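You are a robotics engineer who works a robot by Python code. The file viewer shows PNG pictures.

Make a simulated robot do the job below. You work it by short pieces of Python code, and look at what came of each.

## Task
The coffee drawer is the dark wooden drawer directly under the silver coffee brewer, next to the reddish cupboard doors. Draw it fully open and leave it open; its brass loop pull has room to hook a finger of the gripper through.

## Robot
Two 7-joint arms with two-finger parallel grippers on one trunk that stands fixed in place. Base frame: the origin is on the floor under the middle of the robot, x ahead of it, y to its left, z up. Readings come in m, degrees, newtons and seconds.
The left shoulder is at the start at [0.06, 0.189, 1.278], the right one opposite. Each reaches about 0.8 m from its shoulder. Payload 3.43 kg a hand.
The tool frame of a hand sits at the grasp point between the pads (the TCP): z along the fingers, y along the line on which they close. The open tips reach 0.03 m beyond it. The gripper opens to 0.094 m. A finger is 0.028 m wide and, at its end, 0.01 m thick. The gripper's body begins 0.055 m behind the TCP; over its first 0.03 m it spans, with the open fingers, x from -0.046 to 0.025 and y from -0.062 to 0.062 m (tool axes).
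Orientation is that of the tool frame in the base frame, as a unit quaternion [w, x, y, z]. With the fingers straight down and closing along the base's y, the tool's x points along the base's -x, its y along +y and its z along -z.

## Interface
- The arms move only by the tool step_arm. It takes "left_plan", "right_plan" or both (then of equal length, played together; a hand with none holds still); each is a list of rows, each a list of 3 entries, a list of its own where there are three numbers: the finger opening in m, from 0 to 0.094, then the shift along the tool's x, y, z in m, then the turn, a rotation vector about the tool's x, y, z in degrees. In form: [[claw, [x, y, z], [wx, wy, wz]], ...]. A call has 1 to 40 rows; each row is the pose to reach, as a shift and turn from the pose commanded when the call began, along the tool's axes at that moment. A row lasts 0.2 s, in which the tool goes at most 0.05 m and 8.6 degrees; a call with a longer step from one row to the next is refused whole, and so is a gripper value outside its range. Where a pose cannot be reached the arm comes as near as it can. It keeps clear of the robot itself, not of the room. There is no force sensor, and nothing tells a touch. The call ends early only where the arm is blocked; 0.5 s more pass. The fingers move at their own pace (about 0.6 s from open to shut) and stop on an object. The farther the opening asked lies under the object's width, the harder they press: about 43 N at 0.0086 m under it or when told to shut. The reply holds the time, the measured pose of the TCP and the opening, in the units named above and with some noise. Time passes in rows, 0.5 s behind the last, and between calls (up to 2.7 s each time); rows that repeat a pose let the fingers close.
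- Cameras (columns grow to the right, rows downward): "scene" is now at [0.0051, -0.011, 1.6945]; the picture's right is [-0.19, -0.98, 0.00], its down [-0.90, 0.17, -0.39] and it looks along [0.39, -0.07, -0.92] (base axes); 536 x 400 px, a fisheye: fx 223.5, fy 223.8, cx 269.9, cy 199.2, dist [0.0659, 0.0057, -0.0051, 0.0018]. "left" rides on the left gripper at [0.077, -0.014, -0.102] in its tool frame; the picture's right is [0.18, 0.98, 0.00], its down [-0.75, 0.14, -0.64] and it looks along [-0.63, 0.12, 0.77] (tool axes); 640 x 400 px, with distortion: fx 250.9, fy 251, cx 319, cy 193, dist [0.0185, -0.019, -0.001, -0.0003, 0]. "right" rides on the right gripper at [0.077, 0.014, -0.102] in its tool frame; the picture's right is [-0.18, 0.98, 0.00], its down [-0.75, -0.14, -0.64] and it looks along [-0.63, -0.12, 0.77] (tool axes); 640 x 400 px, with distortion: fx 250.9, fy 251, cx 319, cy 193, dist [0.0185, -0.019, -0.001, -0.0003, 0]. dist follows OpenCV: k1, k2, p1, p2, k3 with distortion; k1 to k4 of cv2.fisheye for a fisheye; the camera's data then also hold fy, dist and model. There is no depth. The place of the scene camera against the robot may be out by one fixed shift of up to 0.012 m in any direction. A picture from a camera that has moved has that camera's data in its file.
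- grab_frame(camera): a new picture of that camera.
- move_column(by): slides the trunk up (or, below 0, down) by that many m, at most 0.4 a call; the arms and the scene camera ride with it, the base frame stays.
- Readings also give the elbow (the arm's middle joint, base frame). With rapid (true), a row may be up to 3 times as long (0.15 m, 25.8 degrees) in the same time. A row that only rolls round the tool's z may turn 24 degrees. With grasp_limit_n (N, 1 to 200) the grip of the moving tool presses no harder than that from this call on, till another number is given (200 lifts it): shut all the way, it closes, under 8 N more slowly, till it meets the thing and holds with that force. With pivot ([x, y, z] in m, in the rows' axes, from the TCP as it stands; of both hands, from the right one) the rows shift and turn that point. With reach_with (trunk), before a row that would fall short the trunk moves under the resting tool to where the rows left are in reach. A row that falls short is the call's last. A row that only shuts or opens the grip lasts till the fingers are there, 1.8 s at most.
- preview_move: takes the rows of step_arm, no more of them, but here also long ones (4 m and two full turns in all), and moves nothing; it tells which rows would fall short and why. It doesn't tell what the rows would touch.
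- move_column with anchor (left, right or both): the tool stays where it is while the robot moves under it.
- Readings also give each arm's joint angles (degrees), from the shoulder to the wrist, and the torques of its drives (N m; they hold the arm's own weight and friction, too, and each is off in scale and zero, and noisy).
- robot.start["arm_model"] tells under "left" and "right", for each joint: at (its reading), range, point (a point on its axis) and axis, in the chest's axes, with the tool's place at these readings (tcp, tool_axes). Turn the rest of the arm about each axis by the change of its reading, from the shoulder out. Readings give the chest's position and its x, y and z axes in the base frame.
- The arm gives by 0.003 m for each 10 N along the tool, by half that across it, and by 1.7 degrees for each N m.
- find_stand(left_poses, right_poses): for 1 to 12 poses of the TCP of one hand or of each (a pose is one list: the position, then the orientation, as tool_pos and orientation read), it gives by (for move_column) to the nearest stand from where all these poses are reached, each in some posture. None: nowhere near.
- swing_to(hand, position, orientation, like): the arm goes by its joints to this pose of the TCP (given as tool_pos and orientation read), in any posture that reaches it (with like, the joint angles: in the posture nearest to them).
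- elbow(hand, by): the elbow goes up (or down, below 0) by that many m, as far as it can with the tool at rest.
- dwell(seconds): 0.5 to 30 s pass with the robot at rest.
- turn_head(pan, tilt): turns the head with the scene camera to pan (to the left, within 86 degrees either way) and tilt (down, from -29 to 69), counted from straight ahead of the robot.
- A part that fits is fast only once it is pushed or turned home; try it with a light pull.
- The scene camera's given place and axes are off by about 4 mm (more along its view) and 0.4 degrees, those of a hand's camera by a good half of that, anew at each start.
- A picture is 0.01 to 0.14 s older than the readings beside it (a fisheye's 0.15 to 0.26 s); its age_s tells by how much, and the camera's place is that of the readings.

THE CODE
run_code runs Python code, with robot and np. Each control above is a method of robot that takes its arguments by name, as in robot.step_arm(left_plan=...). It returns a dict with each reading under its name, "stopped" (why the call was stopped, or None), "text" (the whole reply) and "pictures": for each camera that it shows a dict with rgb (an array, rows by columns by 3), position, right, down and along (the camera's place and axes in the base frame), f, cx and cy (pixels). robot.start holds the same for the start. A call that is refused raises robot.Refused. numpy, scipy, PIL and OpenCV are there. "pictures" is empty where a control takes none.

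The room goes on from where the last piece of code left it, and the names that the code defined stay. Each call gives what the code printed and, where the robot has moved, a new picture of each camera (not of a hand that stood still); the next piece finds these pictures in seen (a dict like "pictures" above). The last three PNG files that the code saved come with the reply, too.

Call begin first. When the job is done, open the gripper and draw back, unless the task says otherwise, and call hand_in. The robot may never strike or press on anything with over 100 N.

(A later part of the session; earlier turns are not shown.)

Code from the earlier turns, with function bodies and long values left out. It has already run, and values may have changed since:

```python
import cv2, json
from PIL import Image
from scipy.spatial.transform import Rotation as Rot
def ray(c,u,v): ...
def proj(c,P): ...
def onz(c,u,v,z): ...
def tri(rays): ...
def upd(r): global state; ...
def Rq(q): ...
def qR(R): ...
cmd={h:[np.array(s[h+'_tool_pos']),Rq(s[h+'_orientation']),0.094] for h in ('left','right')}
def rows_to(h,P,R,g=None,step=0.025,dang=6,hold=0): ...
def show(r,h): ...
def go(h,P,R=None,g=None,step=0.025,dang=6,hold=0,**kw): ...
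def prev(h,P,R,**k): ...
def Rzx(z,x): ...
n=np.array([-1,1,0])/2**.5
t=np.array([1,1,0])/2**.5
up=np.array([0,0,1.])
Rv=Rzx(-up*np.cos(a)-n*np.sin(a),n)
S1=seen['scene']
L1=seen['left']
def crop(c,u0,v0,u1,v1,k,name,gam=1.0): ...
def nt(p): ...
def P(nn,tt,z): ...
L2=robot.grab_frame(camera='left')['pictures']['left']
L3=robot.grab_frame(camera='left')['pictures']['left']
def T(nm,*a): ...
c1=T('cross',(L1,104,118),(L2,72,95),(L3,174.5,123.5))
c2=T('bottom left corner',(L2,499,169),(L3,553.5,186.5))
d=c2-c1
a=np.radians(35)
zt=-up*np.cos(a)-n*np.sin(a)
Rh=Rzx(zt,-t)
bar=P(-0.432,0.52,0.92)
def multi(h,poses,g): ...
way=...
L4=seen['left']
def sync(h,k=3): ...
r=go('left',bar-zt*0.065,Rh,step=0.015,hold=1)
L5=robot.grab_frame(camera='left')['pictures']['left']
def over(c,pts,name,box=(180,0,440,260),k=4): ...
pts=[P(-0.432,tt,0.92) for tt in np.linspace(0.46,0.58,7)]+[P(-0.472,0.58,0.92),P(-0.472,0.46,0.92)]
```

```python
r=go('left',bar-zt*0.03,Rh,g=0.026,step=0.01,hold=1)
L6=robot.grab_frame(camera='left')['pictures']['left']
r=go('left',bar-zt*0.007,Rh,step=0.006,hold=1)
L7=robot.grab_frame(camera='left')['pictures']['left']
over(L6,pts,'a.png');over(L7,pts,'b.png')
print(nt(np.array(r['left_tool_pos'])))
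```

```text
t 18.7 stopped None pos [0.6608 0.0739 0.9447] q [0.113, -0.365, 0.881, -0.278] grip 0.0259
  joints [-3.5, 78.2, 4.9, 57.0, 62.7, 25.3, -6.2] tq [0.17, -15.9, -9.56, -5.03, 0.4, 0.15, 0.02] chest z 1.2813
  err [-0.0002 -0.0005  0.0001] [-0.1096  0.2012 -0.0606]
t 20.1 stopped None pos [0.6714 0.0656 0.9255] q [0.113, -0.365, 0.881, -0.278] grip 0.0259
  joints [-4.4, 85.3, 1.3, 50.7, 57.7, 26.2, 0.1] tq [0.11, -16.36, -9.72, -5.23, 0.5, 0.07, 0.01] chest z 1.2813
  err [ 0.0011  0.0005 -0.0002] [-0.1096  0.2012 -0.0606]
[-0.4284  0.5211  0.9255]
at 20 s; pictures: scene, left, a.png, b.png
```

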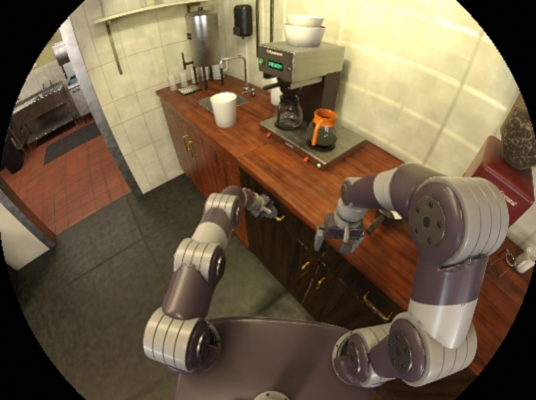

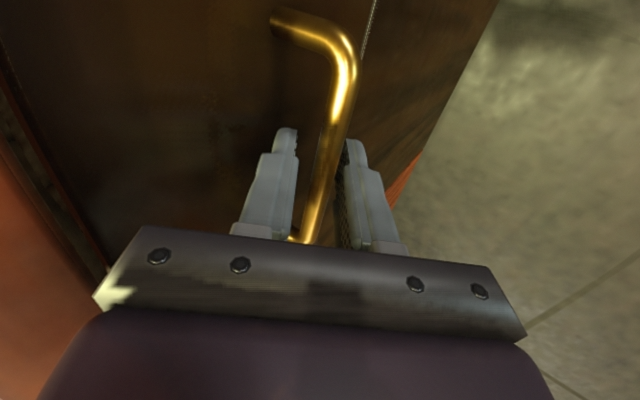

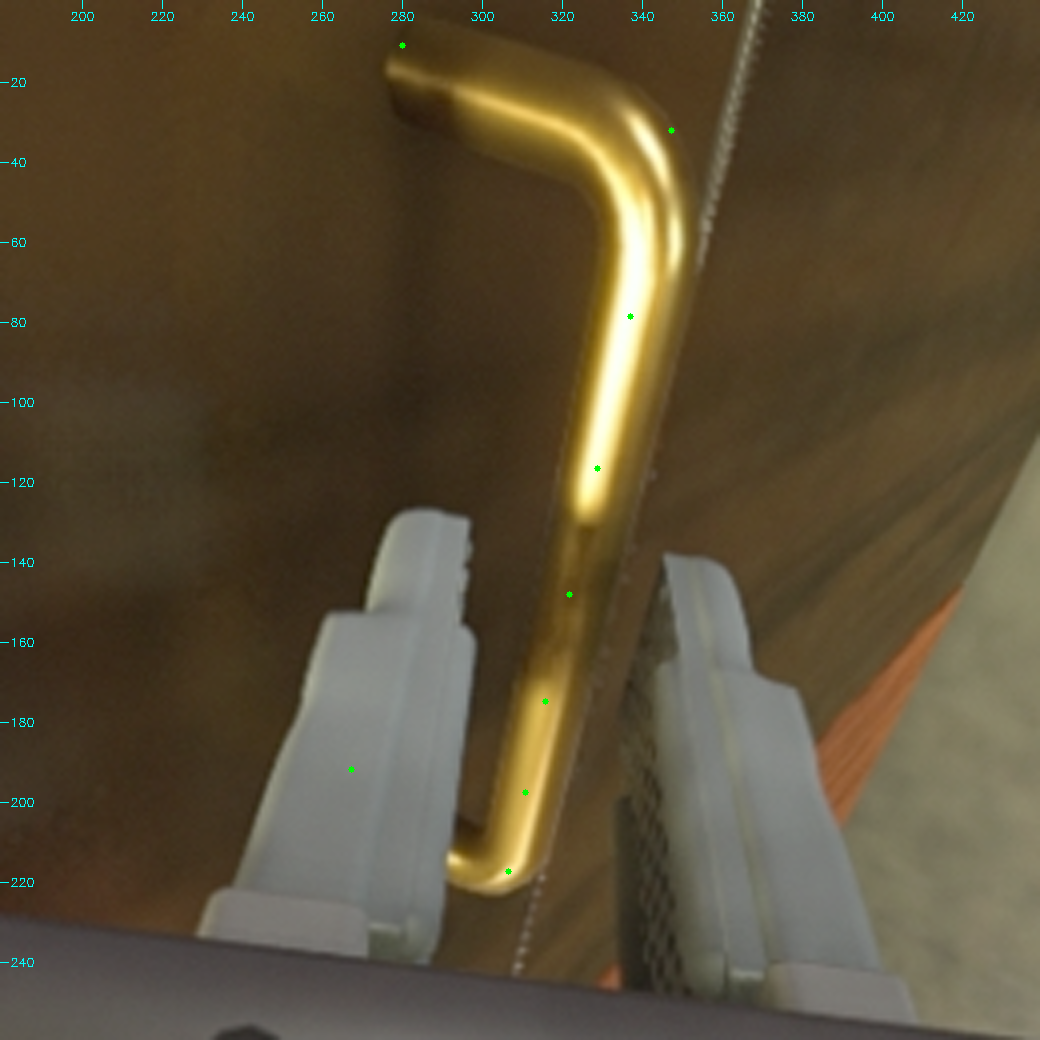

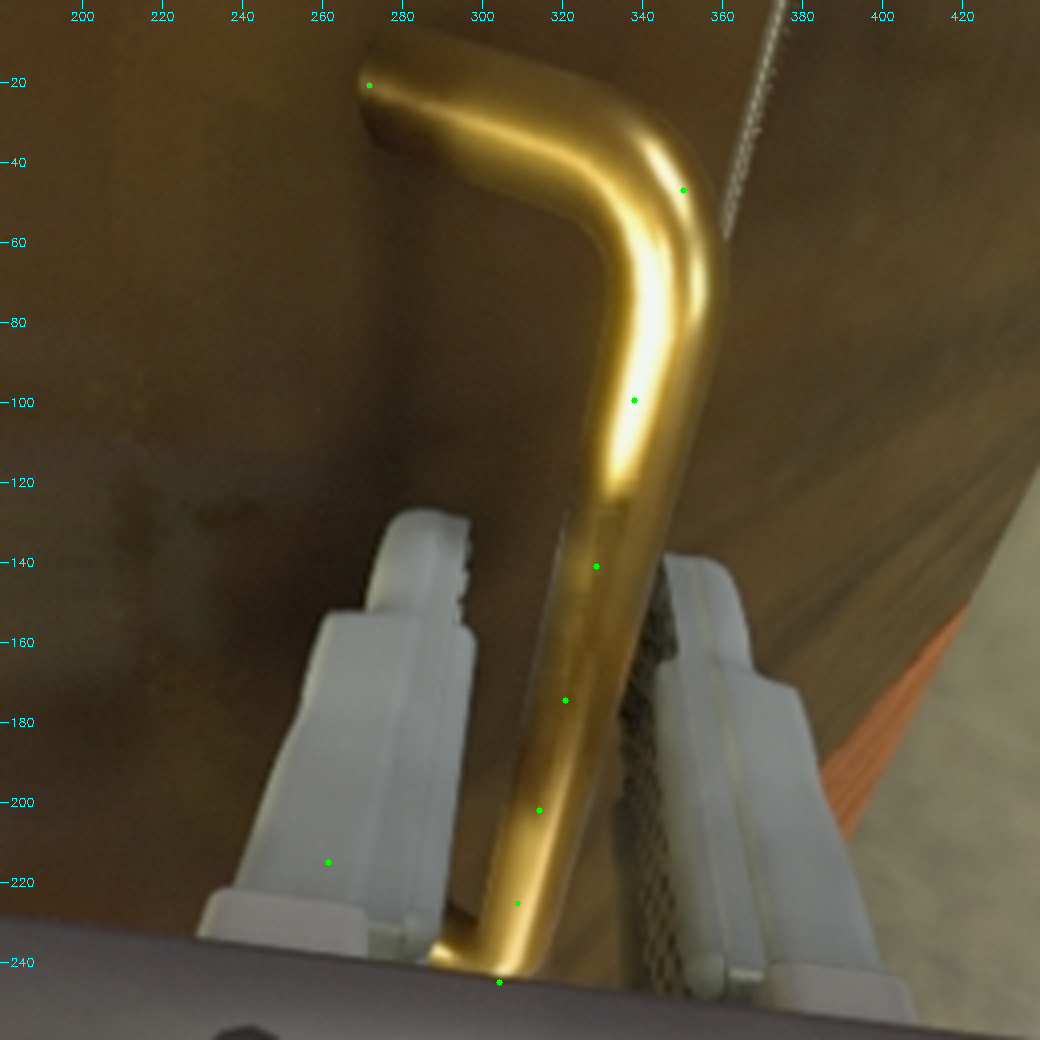

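```python
G0=bar-zt*0.007
r=go('left',G0,Rh,g=0.0,hold=3)
log=[]
def pull(d,step=0.004,dt=0.0,dz=0.0):
    tgt=G0+n*d+t*dt+up*dz
    rows=rows_to('left',tgt,Rh,0.0,step=step)
    r=upd(robot.step_arm(left_plan=rows))
    p=np.array(r['left_tool_pos'])
    e=nt(p-tgt)
    ang=np.degrees((Rq(r['left_orientation'])*Rh.inv()).as_rotvec())
    print(f"d {d:.3f} err(mm)",np.round(e*1000,1),'ang',np.round(nt(ang),1),'g',r['left_grip_width'],'tq',r['left_joint torques'],'cz',r['chest position'][2],r['stopped'] or '')
    cmd['left'][0]=tgt;log.append((d,e,r['left_joint torques']))
    return r,e
for d in (0.005,0.01,0.015,0.022,0.03):
    r,e=pull(d)
    if r['stopped'] or e[0]<-0.008: break
```

```text
t 21.3 stopped None pos [0.6691 0.0671 0.9235] q [0.111, -0.369, 0.88, -0.277] grip 0.0118
  joints [-4.4, 85.3, 1.4, 50.9, 57.7, 26.1, 0.4] tq [-0.88, -19.4, -12.3, -7.25, 0.77, 0.28, -0.13] chest z 1.2813
  err [-0.0012  0.002  -0.0022] [-0.1768  0.5592  0.3347]
d 0.005 err(mm) [-2.6  1.3 -1.5] ang [0.4 0.1 0.3] g 0.0118 tq [0.49, -18.86, -10.85, -5.76, 0.39, 0.24, -0.22] cz 1.2824 
d 0.010 err(mm) [-2.7  1.  -2.1] ang [0.3 0.1 0.3] g 0.0118 tq [1.03, -18.96, -11.06, -5.55, 0.34, 0.08, -0.21] cz 1.2825 
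d 0.015 err(mm) [-1.7  1.1 -2.1] ang [0.3 0.1 0.3] g 0.0118 tq [1.31, -19.24, -11.14, -5.78, 0.38, 0.14, -0.23] cz 1.2825 
d 0.022 err(mm) [-1.3  0.  -2.4] ang [0.2 0.1 0.3] g 0.0118 tq [1.37, -20.16, -11.8, -6.12, 0.41, 0.3, -0.19] cz 1.2824 
d 0.030 err(mm) [-1.8  0.4 -2.2] ang [0.2 0.1 0.3] g 0.0118 tq [1.49, -19.2, -11.66, -6.25, 0.4, 0.08, -0.24] cz 1.2825
at 25 s; pictures: scene, left
```

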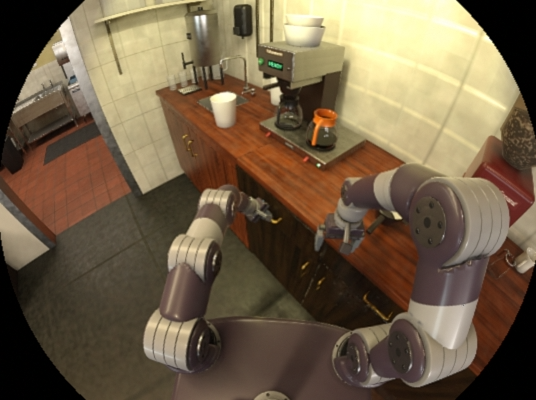

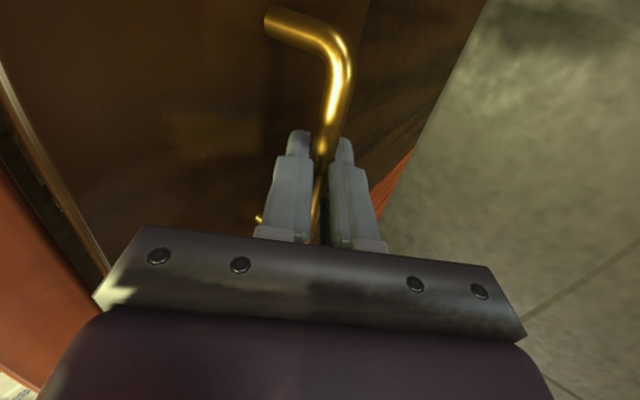

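```python
DT=0.0;DZ=-0.002;D=0.03
def run(to,inc=0.008,lim=-0.005):
    global DT,DZ,D
    while D<to-1e-6:
        D=min(to,D+inc)
        r,e=pull(D,dt=DT,dz=DZ)
        if r['stopped'] or e[0]<lim: print('halt');break
        DT+=0.3*e[1];DZ+=0.3*e[2]
    print('D',D,'DT',DT,'DZ',DZ,'joints',r['left_joint angles'],'elbow',r['left_elbow'])
    return r
r=run(0.2)
```

```text
d 0.038 err(mm) [-1.8 -0.8  0.2] ang [0.3 0.  0.4] g 0.0118 tq [2.42, -16.83, -10.09, -5.36, 0.24, -0.08, -0.26] cz 1.2826 
d 0.046 err(mm) [-2.1  0.5 -1.2] ang [0.3 0.  0.4] g 0.0118 tq [2.43, -16.87, -10.21, -5.2, 0.25, -0.29, -0.26] cz 1.2825 
d 0.054 err(mm) [-2.  -0.6 -0.4] ang [0.3 0.  0.4] g 0.0118 tq [1.64, -16.29, -9.54, -4.42, 0.18, -0.02, -0.21] cz 1.2825 
d 0.062 err(mm) [-2.5  0.6  0.4] ang [0.3 0.  0.4] g 0.0118 tq [2.47, -15.48, -8.73, -4.06, 0.26, -0.13, -0.32] cz 1.2825 
d 0.070 err(mm) [-0.9  0.4 -1.2] ang [0.3 0.  0.4] g 0.0118 tq [0.85, -14.28, -8.12, -3.76, 0.15, 0.28, -0.31] cz 1.2825 
d 0.078 err(mm) [ 0.  -0.4  1.4] ang [0.3 0.2 0.4] g 0.0118 tq [0.28, -15.8, -8.87, -4.7, 0.55, 0.42, -0.29] cz 1.2781 
d 0.086 err(mm) [-1.4  0.9  0.9] ang [0.2 0.  0.3] g 0.0118 tq [1.34, -14.51, -8.25, -3.59, 0.12, 0.3, -0.28] cz 1.2785 
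d 0.094 err(mm) [-1.6  0.2 -0.5] ang [0.2 0.1 0.3] g 0.0118 tq [1.61, -14.7, -8.09, -4.16, 0.3, -0.12, -0.34] cz 1.2785 
d 0.102 err(mm) [-1.8 -0.7 -0.3] ang [0.2 0.1 0.3] g 0.0118 tq [1.92, -14.09, -8.21, -3.84, 0.14, 0.1, -0.25] cz 1.2786 
d 0.110 err(mm) [-1.6  0.4  1.2] ang [ 0.4 -0.   0.3] g 0.0118 tq [1.83, -14.97, -8.15, -3.9, 0.32, -0.25, -0.28] cz 1.2785 
d 0.118 err(mm) [-1.7 -0.3 -0.2] ang [ 0.4 -0.   0.3] g 0.0118 tq [1.83, -13.94, -8.3, -3.6, 0.15, 0.07, -0.23] cz 1.2785 
d 0.126 err(mm) [-0.   0.6 -0. ] ang [0.3 0.2 0.3] g 0.0118 tq [1.58, -13.87, -7.45, -2.72, 0.02, 0.18, -0.28] cz 1.2785 
d 0.134 err(mm) [-2.4 -0.6 -0. ] ang [0.3 0.  0.4] g 0.0118 tq [1.93, -14.38, -8.23, -4.09, 0.35, -0.07, -0.33] cz 1.2785 
d 0.142 err(mm) [ 0.4 -0.1 -0.4] ang [0.3 0.1 0.3] g 0.0118 tq [1.12, -13.95, -7.53, -3.36, 0.22, -0.12, -0.27] cz 1.2785 
d 0.150 err(mm) [-0.8 -0.9  0.8] ang [ 0.4 -0.   0.3] g 0.0118 tq [1.23, -13.52, -7.42, -3.4, 0.29, -0.05, -0.29] cz 1.2786 
d 0.158 err(mm) [-1.5  0.6 -1.2] ang [ 0.4 -0.   0.3] g 0.0118 tq [0.84, -13.81, -7.46, -3.08, 0.31, 0.14, -0.32] cz 1.2785 
d 0.166 err(mm) [-0.6 -0.   0.6] ang [0.3 0.2 0.3] g 0.0118 tq [1.12, -13.33, -6.86, -3.02, 0.25, 0.18, -0.32] cz 1.2786 
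d 0.174 err(mm) [-1.6  0.1 -0.6] ang [0.3 0.1 0.3] g 0.0118 tq [0.95, -12.79, -7.29, -2.53, -0.05, 0.23, -0.2] cz 1.2786 
d 0.182 err(mm) [-0.8  0.6 -0.3] ang [0.5 0.  0.2] g 0.0118 tq [1.35, -13.49, -7.35, -3.33, 0.3, 0.05, -0.34] cz 1.2785 
d 0.190 err(mm) [-0.2 -0.5  0.3] ang [0.5 0.  0.2] g 0.0118 tq [1.48, -12.96, -7.48, -3.01, 0.11, 0.17, -0.22] cz 1.2786 
d 0.198 err(mm) [-2.1  0.3 -0.9] ang [0.5 0.  0.2] g 0.0118 tq [1.5, -12.95, -7.54, -3.11, 0.13, 0.24, -0.23] cz 1.2786 
d 0.200 err(mm) [-1.  -0.   0.1] ang [0.5 0.  0.2] g 0.0118 tq [1.34, -12.51, -7.13, -2.46, -0.02, 0.27, -0.18] cz 1.2785 
D 0.2 DT 8.760251320717616e-05 DZ -0.0023875210336704463 joints [14.6, 52.8, 36.7, 73.3, 94.1, 29.8, -58.8] elbow [0.3362, 0.2605, 1.3412]
at 45 s; pictures: scene, left
```

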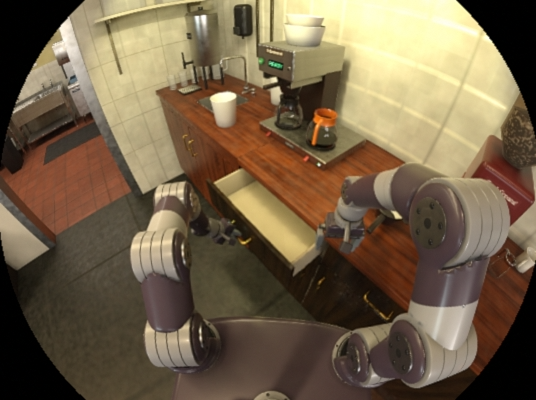

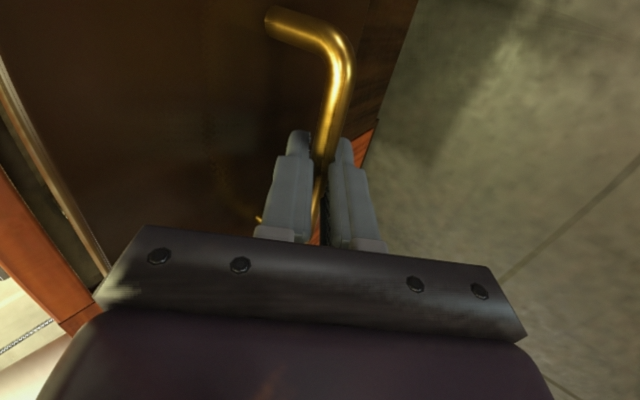

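```python
r=run(0.35,inc=0.006,lim=-0.004)
```

```text
d 0.206 err(mm) [-0.3  0.6  1.2] ang [0.4 0.1 0.3] g 0.0118 tq [0.26, -13.28, -8.03, -3.76, 0.28, 0.55, -0.22] cz 1.2799 
d 0.212 err(mm) [-1.3  0.4 -0.6] ang [0.5 0.  0.2] g 0.0118 tq [1.19, -13.04, -7.08, -3.11, 0.31, 0.03, -0.34] cz 1.2802 
d 0.218 err(mm) [-0.8 -0.  -0.1] ang [0.5 0.  0.2] g 0.0118 tq [1.47, -12.85, -7.62, -3.22, 0.18, 0.07, -0.21] cz 1.2802 
d 0.224 err(mm) [-0.9  0.1 -0.5] ang [0.5 0.  0.2] g 0.0118 tq [1.5, -12.86, -7.66, -3.11, 0.13, 0.14, -0.23] cz 1.2802 
d 0.230 err(mm) [-0.2  0.5  0.1] ang [0.5 0.  0.2] g 0.0118 tq [1.31, -12.77, -7.54, -3.06, 0.18, 0.13, -0.19] cz 1.2802 
d 0.236 err(mm) [-0.8  0.9  0.6] ang [0.6 0.1 0.2] g 0.0118 tq [1.75, -12.95, -7.85, -3.34, 0.22, 0.08, -0.22] cz 1.2802 
d 0.242 err(mm) [-0.9 -0.2  0.4] ang [0.6 0.1 0.2] g 0.0118 tq [1.83, -13.08, -8.06, -3.56, 0.28, -0.03, -0.22] cz 1.2802 
d 0.248 err(mm) [-0.4 -1.8  0. ] ang [0.6 0.1 0.2] g 0.0118 tq [1.86, -12.87, -7.96, -3.53, 0.29, -0.02, -0.22] cz 1.2802 
d 0.254 err(mm) [-0.5  0.1  0.5] ang [0.5 0.  0.2] g 0.0118 tq [1.36, -12.58, -7.59, -3.12, 0.16, 0.11, -0.21] cz 1.2802 
d 0.260 err(mm) [-2.9  0.5 -0.1] ang [0.5 0.  0.2] g 0.0118 tq [1.18, -12.69, -7.1, -2.83, 0.35, 0.07, -0.31] cz 1.2802 
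d 0.266 err(mm) [-1.1  0.3  0.6] ang [0.5 0.  0.2] g 0.0118 tq [1.2, -12.7, -7.11, -3.11, 0.37, 0.06, -0.29] cz 1.2802 
d 0.272 err(mm) [-1.3  0.1  0.2] ang [0.5 0.  0.2] g 0.0118 tq [1.18, -12.59, -7.11, -2.98, 0.36, 0.04, -0.31] cz 1.2802 
d 0.278 err(mm) [-0.2 -1.  -0.2] ang [0.5 0.  0.2] g 0.0118 tq [1.23, -12.56, -7.07, -3.02, 0.39, 0.05, -0.28] cz 1.2802 
d 0.284 err(mm) [ 1.   0.6 -0.6] ang [0.5 0.  0.2] g 0.0118 tq [1.47, -11.86, -6.92, -2.16, -0.02, 0.34, -0.2] cz 1.2802 
d 0.290 err(mm) [-1.4 -0.5 -0.7] ang [0.5 0.  0.2] g 0.0118 tq [1.18, -12.41, -6.9, -2.72, 0.31, 0.11, -0.33] cz 1.2802 
d 0.296 err(mm) [ 0.2 -0.1 -0.4] ang [0.5 0.  0.2] g 0.0118 tq [1.16, -12.1, -6.62, -2.06, 0.26, 0.21, -0.28] cz 1.2802 
d 0.302 err(mm) [-0.4 -0.4 -0.3] ang [0.2 0.  0.3] g 0.0118 tq [1.7, -10.7, -6.33, -1.75, -0.03, -0.08, -0.17] cz 1.2788 
d 0.308 err(mm) [-1.2  0.7  0.8] ang [0.4 0.  0.1] g 0.0118 tq [1.15, -11.22, -6.25, -2.37, 0.27, -0.3, -0.31] cz 1.2788 
d 0.314 err(mm) [-1.5 -0.3 -0.1] ang [0.4 0.  0.1] g 0.0118 tq [1.17, -11.04, -6.09, -2.41, 0.26, -0.32, -0.31] cz 1.2788 
d 0.320 err(mm) [-1.3 -0.4 -0.2] ang [0.4 0.  0.1] g 0.0118 tq [1.04, -10.86, -5.94, -2.19, 0.24, -0.32, -0.3] cz 1.2787 
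d 0.326 err(mm) [-2.1  0.  -0.4] ang [0.4 0.  0.1] g 0.0118 tq [1.22, -11.6, -6.94, -2.41, 0.15, 0.11, -0.19] cz 1.2787 
d 0.332 err(mm) [-1.5 -0.9  1.4] ang [0.4 0.  0.1] g 0.0118 tq [1.08, -10.59, -6.36, -2.02, 0.02, -0.21, -0.22] cz 1.2788 
d 0.338 err(mm) [-0.4  1.8 -0.2] ang [0.4 0.  0.1] g 0.0118 tq [0.69, -11.17, -6.32, -2.01, -0.09, 0.24, -0.2] cz 1.2805 
d 0.344 err(mm) [-0.8 -0.1  0. ] ang [0.4 0.  0.1] g 0.0118 tq [1.06, -11.52, -6.91, -2.21, 0.05, 0.18, -0.19] cz 1.2805 
d 0.350 err(mm) [-0.6 -0.   0.3] ang [ 0.4 -0.1  0.2] g 0.0118 tq [1.18, -10.68, -6.43, -2.28, 0.08, -0.21, -0.16] cz 1.2806 
D 0.35 DT 0.00038850150317176573 DZ -0.0018654721463498324 joints [36.5, 46.6, 43.1, 82.0, 86.3, 34.8, -74.8] elbow [0.2827, 0.3524, 1.3565]
at 63 s; pictures: scene, left
```

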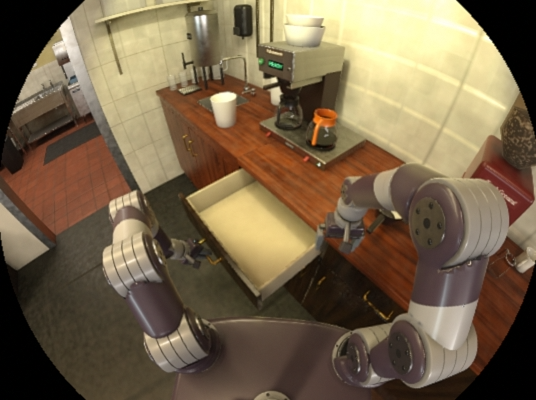

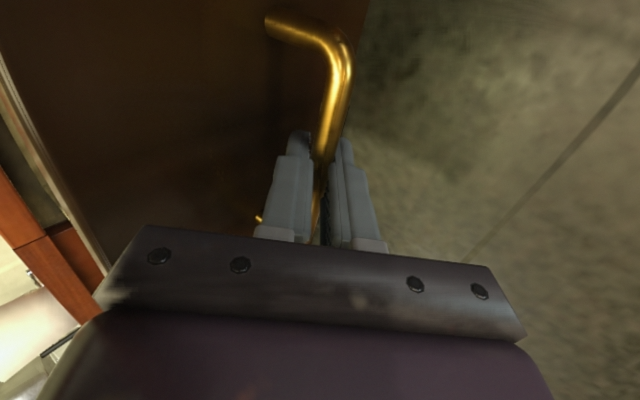

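```python
Rr0=cmd['right'][1]
Rr=Rot.from_euler('z',140,degrees=True)*Rr0
pr=prev('right',cmd['right'][0],Rr)
if 'every row' in pr['text']:
    r=go('right',cmd['right'][0],Rr,dang=8)
    print(nt(np.array(r['left_tool_pos'])-G0))
    R3=robot.grab_frame(camera='right')['pictures']['right']
    crop(R3,0,0,640,400,2,'a.png',0.7)
```

```text
every row is in reach
t 67.3 stopped None pos [ 0.3695 -0.1499  1.18  ] q [0.001, 0.941, -0.34, 0.0] grip 0.0939
  joints [-7.1, -2.1, 31.5, 108.0, 0.1, 42.6, -133.1] tq [0.13, -8.74, -8.33, -4.0, -0.01, -0.05, 0.09] chest z 1.2788
  err [-0.0005  0.0001  0.    ] [-0.0342  0.1271  0.2685]
[ 0.3497  0.0004 -0.0018]
at 67 s; pictures: scene, right, a.png
```

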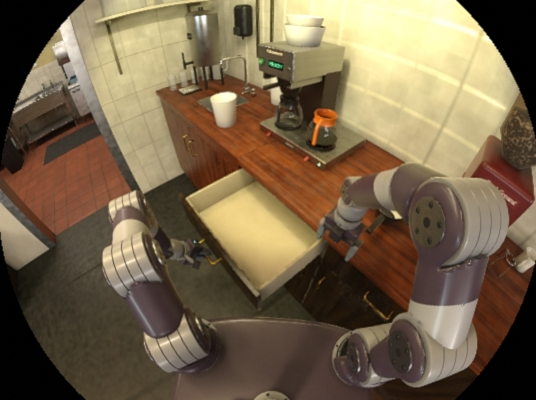

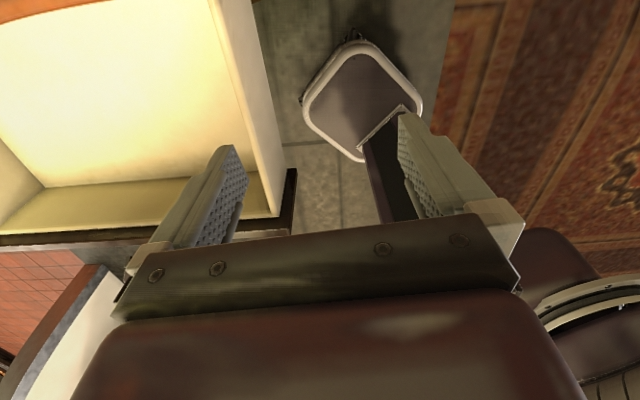

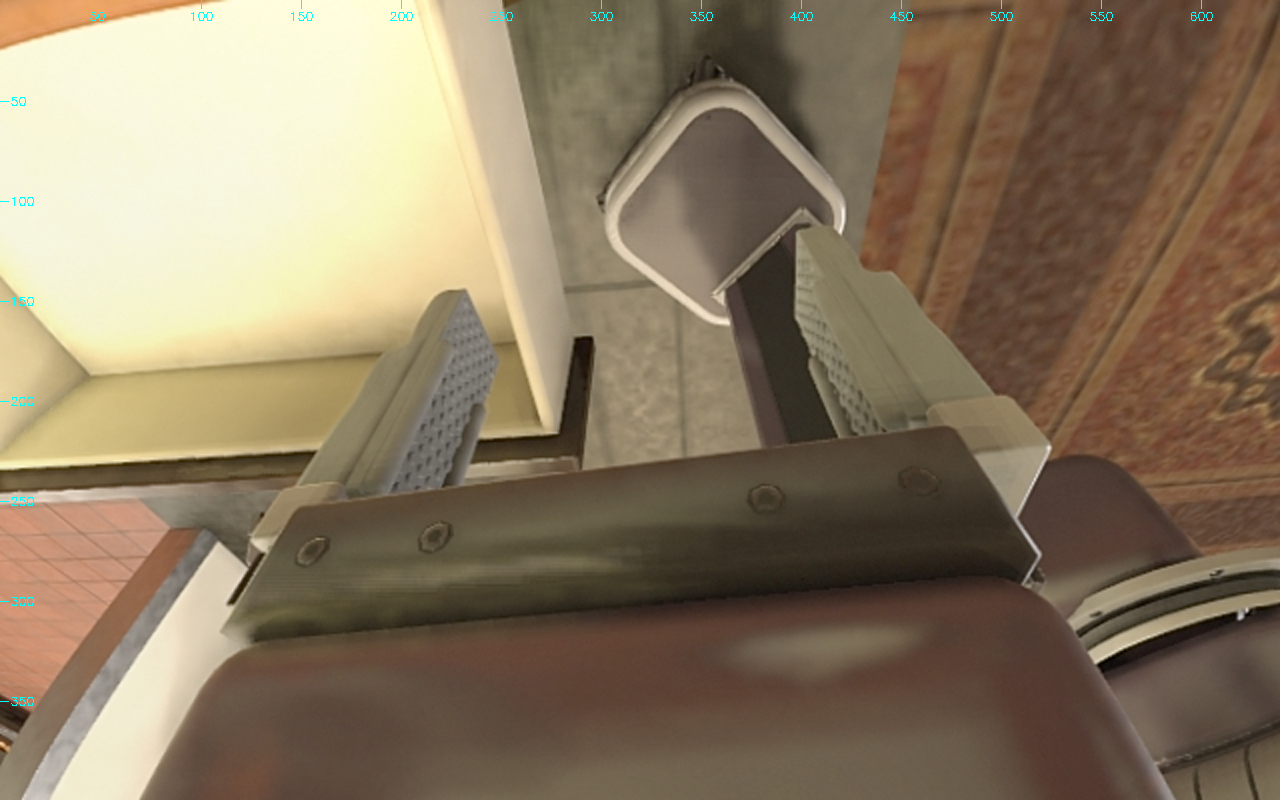

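```python
Rr2=Rr*Rot.from_euler('y',-25,degrees=True)
Pr=np.array([0.34,-0.13,1.17])
pr=prev('right',Pr,Rr2)
if 'every row' in pr['text']:
    r=go('right',Pr,Rr2,dang=6)
    print(nt(np.array(r['left_tool_pos'])-G0))
    R4=robot.grab_frame(camera='right')['pictures']['right']
    crop(R4,0,0,640,400,2,'a.png',0.7)
o,d=ray(R3,540,228);print([o+d*(x-o[0])/d[0] for x in (0.14,0.1,0.05)])
```

```text
every row is in reach
t 69.4 stopped None pos [ 0.3399 -0.1309  1.1711] q [-0.07, 0.921, -0.333, -0.19] grip 0.0939
  joints [-0.8, 8.8, 30.3, 104.2, 18.1, 56.1, -152.2] tq [0.19, -9.86, -8.57, -3.23, 0.16, 0.41, 0.08] chest z 1.2982
  err [-0.0001 -0.0009  0.0011] [-0.8711 -1.2565  0.2134]
[ 0.3496  0.0004 -0.0018]
[array([ 0.14  , -0.2056,  1.1167]), array([ 0.1   , -0.205 ,  1.0932]), array([ 0.05  , -0.2043,  1.0639])]
at 69 s; pictures: scene, right, a.png
```

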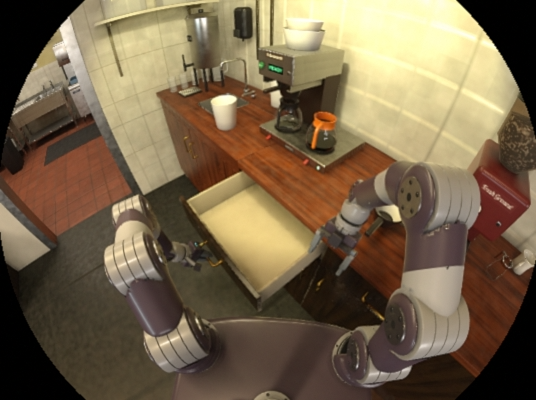

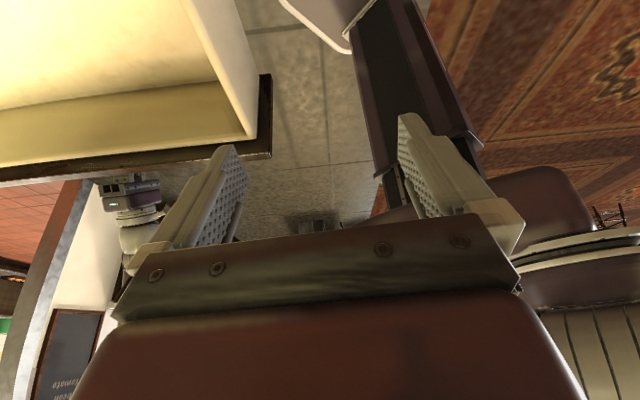

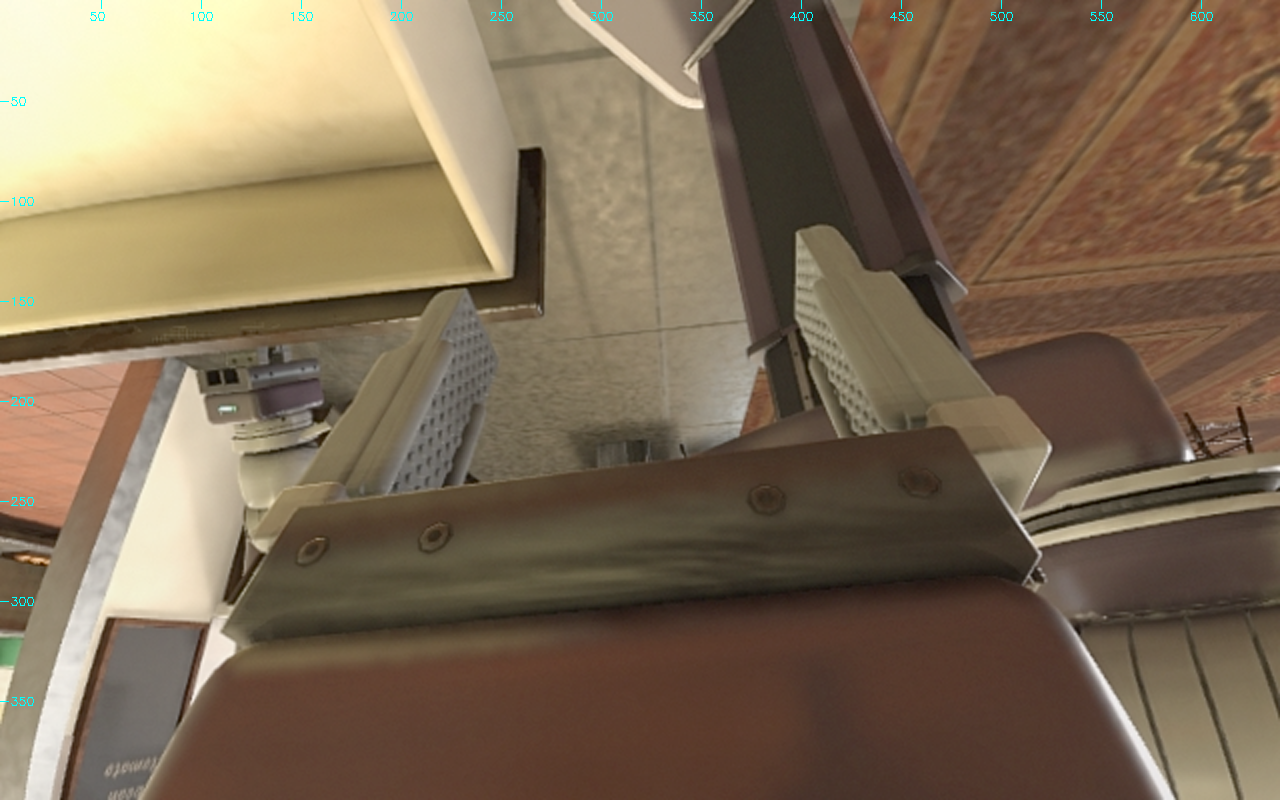

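```python
r=run(0.50,inc=0.006,lim=-0.004)
```

```text
d 0.356 err(mm) [-0.8  0.1  0.3] ang [0.5 0.  0.2] g 0.0118 tq [1.21, -12.48, -6.93, -2.87, 0.37, 0.15, -0.31] cz 1.2982 
d 0.362 err(mm) [-0.9  2.  -0.3] ang [0.5 0.  0.2] g 0.0118 tq [1.58, -12.2, -7.41, -2.99, 0.25, 0.3, -0.16] cz 1.2982 
d 0.368 err(mm) [-6.8  1.5 -0.2] ang [ 0.4 -0.1  0.3] g 0.0118 tq [6.45, -12.1, -6.1, -2.39, 0.14, -2.19, -0.43] cz 1.2971 
halt
D 0.368 DT 0.0010187860613382791 DZ -0.0018464541498231723 joints [39.0, 49.8, 43.7, 79.3, 85.4, 35.2, -76.8] elbow [0.2759, 0.3632, 1.358]
at 71 s; pictures: scene, left
```

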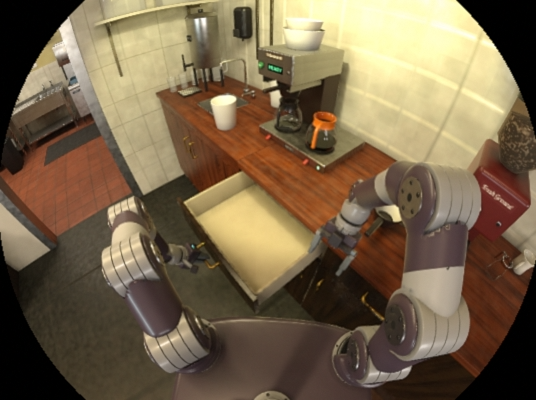

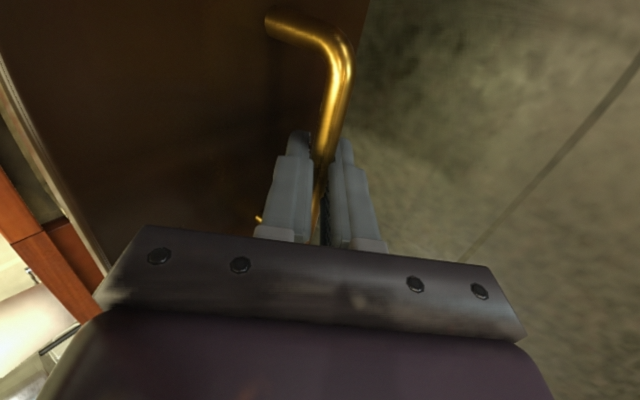

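```python
for d in (0.371,0.374):
    r,e=pull(d,dt=DT,dz=DZ);print('  actual',d+e[0])
    if r['stopped']:break
if d+e[0]<0.366 and not r['stopped']:
    r,e=pull(0.364,dt=DT,dz=DZ);print('  actual',0.364+e[0])
S5=robot.grab_frame(camera='scene')['pictures']['scene']
crop(S5,160,150,360,330,5,'a.png',0.8)
```

```text
d 0.371 err(mm) [-9.8  1.4 -0.2] ang [ 0.3 -0.2  0.2] g 0.0118 tq [9.08, -11.2, -6.06, -1.59, -0.43, -3.16, -0.28] cz 1.2973 
  actual 0.3612340848015325
d 0.374 err(mm) [-12.7   1.5  -0.2] ang [ 0.4 -0.4  0.2] g 0.0118 tq [13.03, -9.63, -4.97, -1.12, -0.7, -5.6, -0.33] cz 1.2979 
  actual 0.3613047954796512
d 0.364 err(mm) [-2.8  1.4 -0.1] ang [ 0.3 -0.3  0.2] g 0.0118 tq [3.95, -12.81, -7.27, -2.63, 0.36, -0.97, -0.35] cz 1.2981 
  actual 0.3612340848015326
at 74 s; pictures: scene, a.png
```

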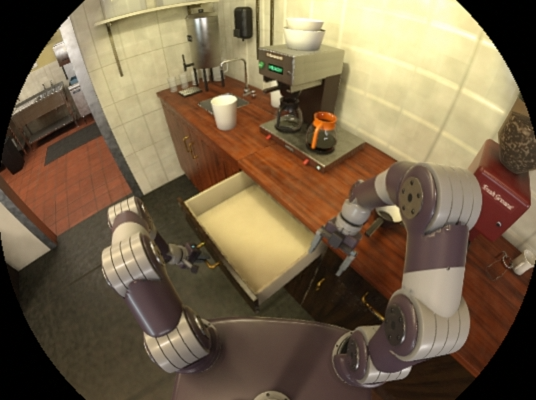

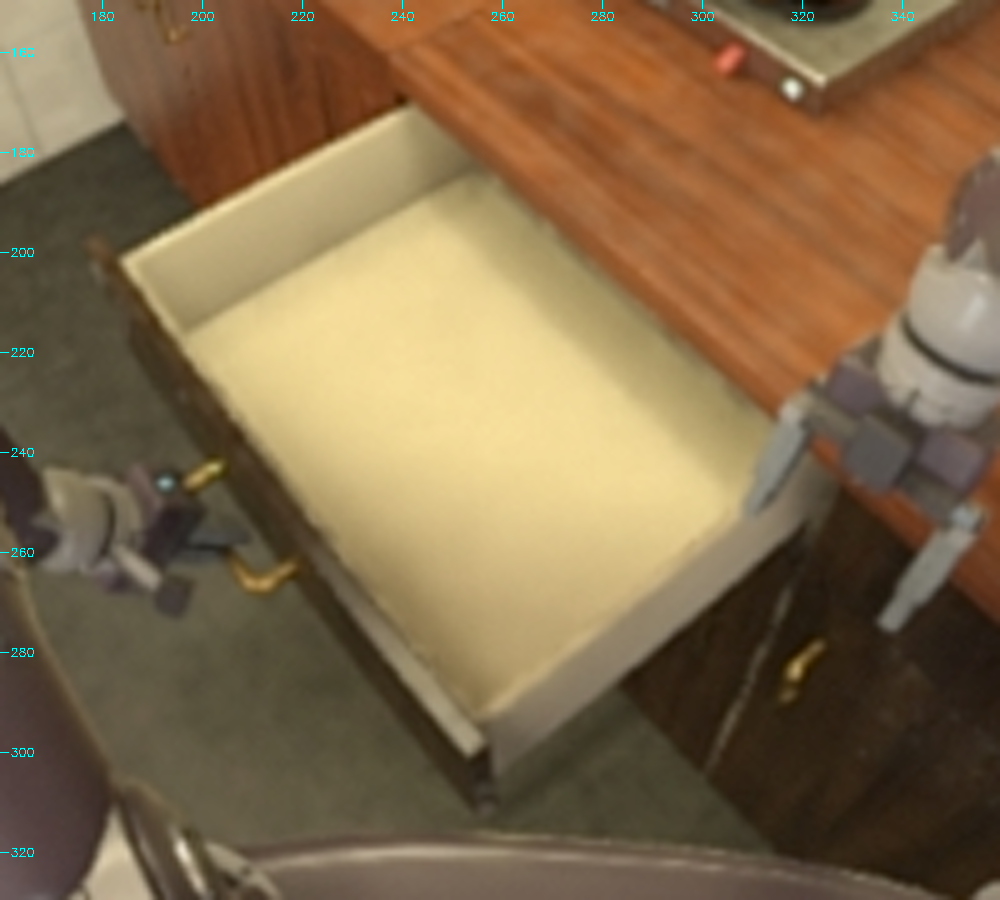

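```python
r,e=pull(0.362,dt=DT+0.001,dz=DZ)
Pe=cmd['left'][0].copy()
r=go('left',Pe,Rh,g=0.025,hold=3)
L8=robot.grab_frame(camera='left')['pictures']['left']
r=go('left',Pe-zt*0.06,Rh,step=0.008,hold=1)
L9=robot.grab_frame(camera='left')['pictures']['left']
pts2=[p+n*0.361 for p in pts]
over(L8,pts2,'a.png');over(L9,pts2,'b.png')
```

```text
d 0.362 err(mm) [-0.8  0.5  0. ] ang [ 0.4 -0.1  0.3] g 0.0118 tq [2.06, -13.47, -7.99, -3.99, 0.72, -0.43, -0.32] cz 1.2979 
t 75.4 stopped None pos [0.4162 0.3229 0.9241] q [0.116, -0.365, 0.881, -0.278] grip 0.0244
  joints [38.6, 49.5, 44.1, 79.0, 86.1, 34.8, -77.3] tq [0.36, -11.63, -6.21, -1.77, 0.28, 0.73, 0.01] chest z 1.2981
  err [0.0004 0.0004 0.0002] [ 0.0159 -0.1018  0.0349]
t 78.0 stopped None pos [0.3917 0.3467 0.9735] q [0.116, -0.366, 0.881, -0.277] grip 0.0244
  joints [44.1, 40.7, 42.4, 87.4, 78.0, 35.9, -74.0] tq [0.29, -11.41, -6.47, -1.77, 0.33, 0.68, -0.04] chest z 1.2981
  err [ 0.0003 -0.0001  0.0005] [ 0.1037 -0.0281  0.149 ]
at 78 s; pictures: scene, left, a.png, b.png
```

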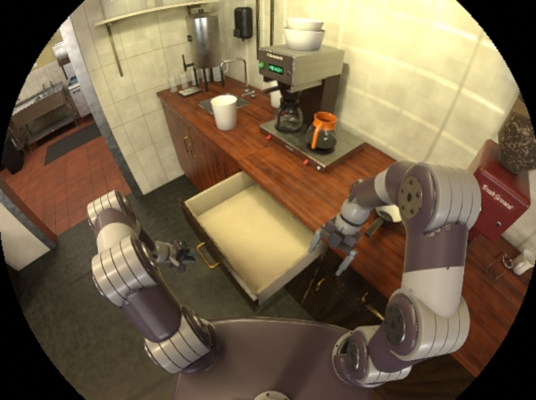

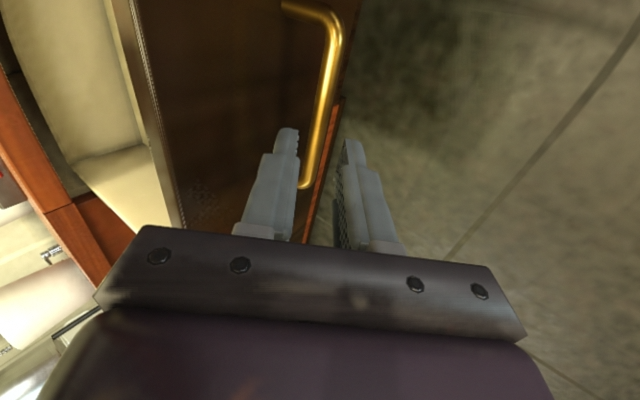

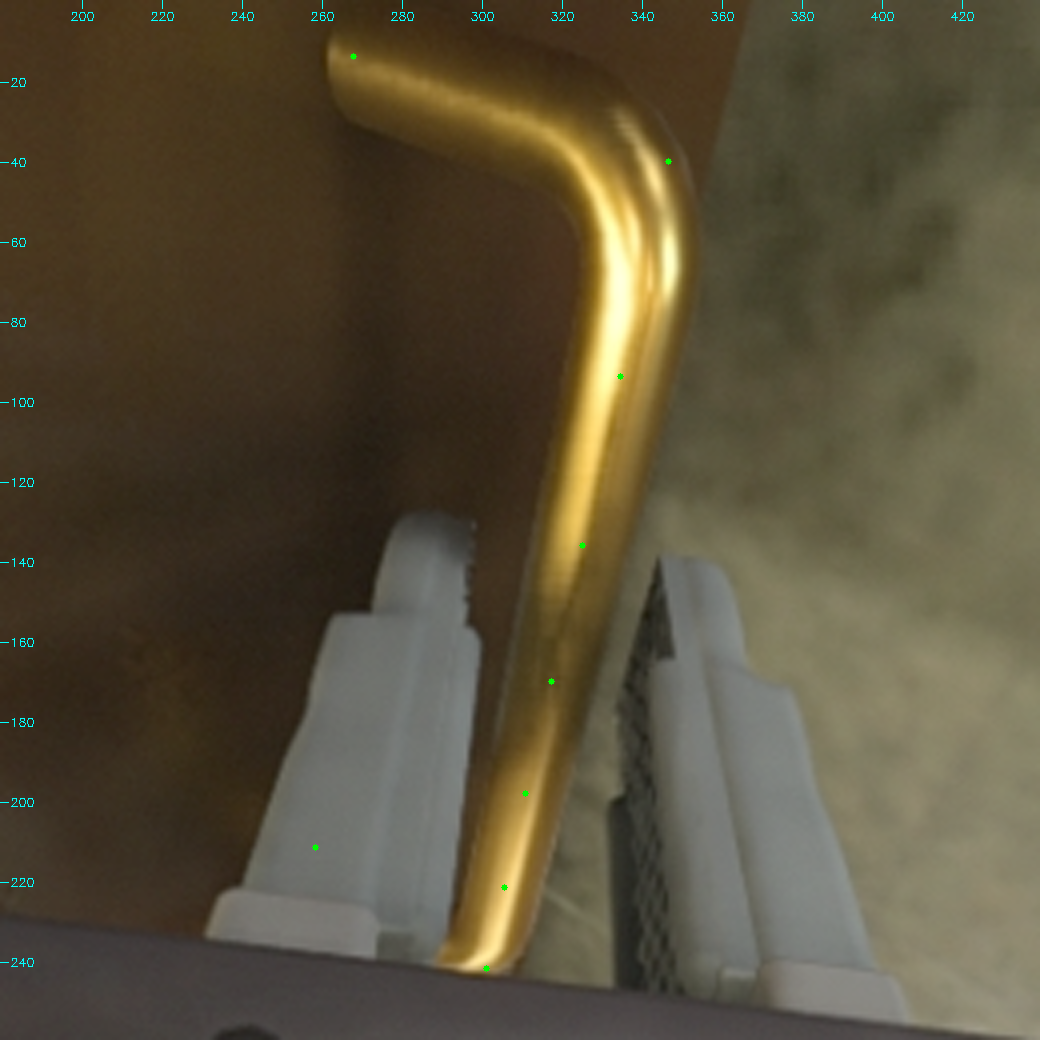

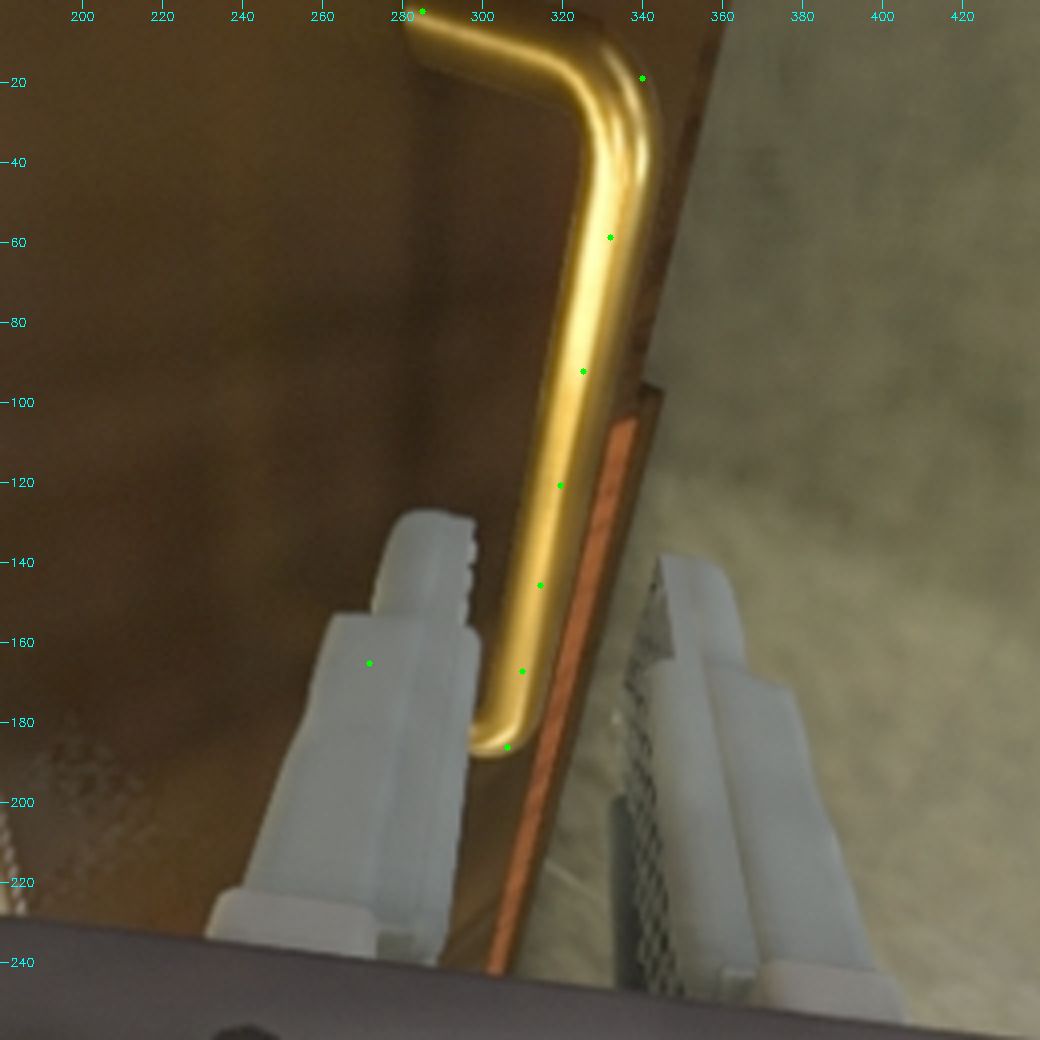

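```python
r=go('left',Pe-zt*0.14+up*0.04,Rh,step=0.02)
r=go('left',cmd['left'][0],Rh,g=0.094,hold=2)
La=robot.grab_frame(camera='left')['pictures']['left']
r=upd(robot.dwell(seconds=8))
Lb=robot.grab_frame(camera='left')['pictures']['left']
over(La,pts2,'a.png');over(Lb,pts2,'b.png')
Sb=robot.grab_frame(camera='scene')['pictures']['scene']
over(Sb,pts2,'c.png',box=(130,0,400,330),k=3)
```

```text
t 79.7 stopped None pos [0.3591 0.3802 1.0775] q [0.116, -0.366, 0.881, -0.277] grip 0.0244
  joints [51.8, 25.9, 34.0, 100.7, 59.8, 41.2, -60.3] tq [0.03, -9.49, -7.24, -2.91, 0.33, 0.73, 0.03] chest z 1.2978
  err [ 0.0001  0.001  -0.0011] [ 0.1037 -0.0281  0.149 ]
t 80.8 stopped None pos [0.3587 0.379  1.0782] q [0.115, -0.366, 0.881, -0.277] grip 0.0938
  joints [51.7, 25.9, 33.8, 100.8, 59.5, 41.3, -59.8] tq [0.44, -9.91, -6.97, -2.64, 0.44, 0.65, -0.02] chest z 1.2978
  err [-0.0003 -0.0002 -0.0004] [0.0619 0.0729 0.1172]
at 89 s; pictures: scene, left, a.png, b.png, c.png
```

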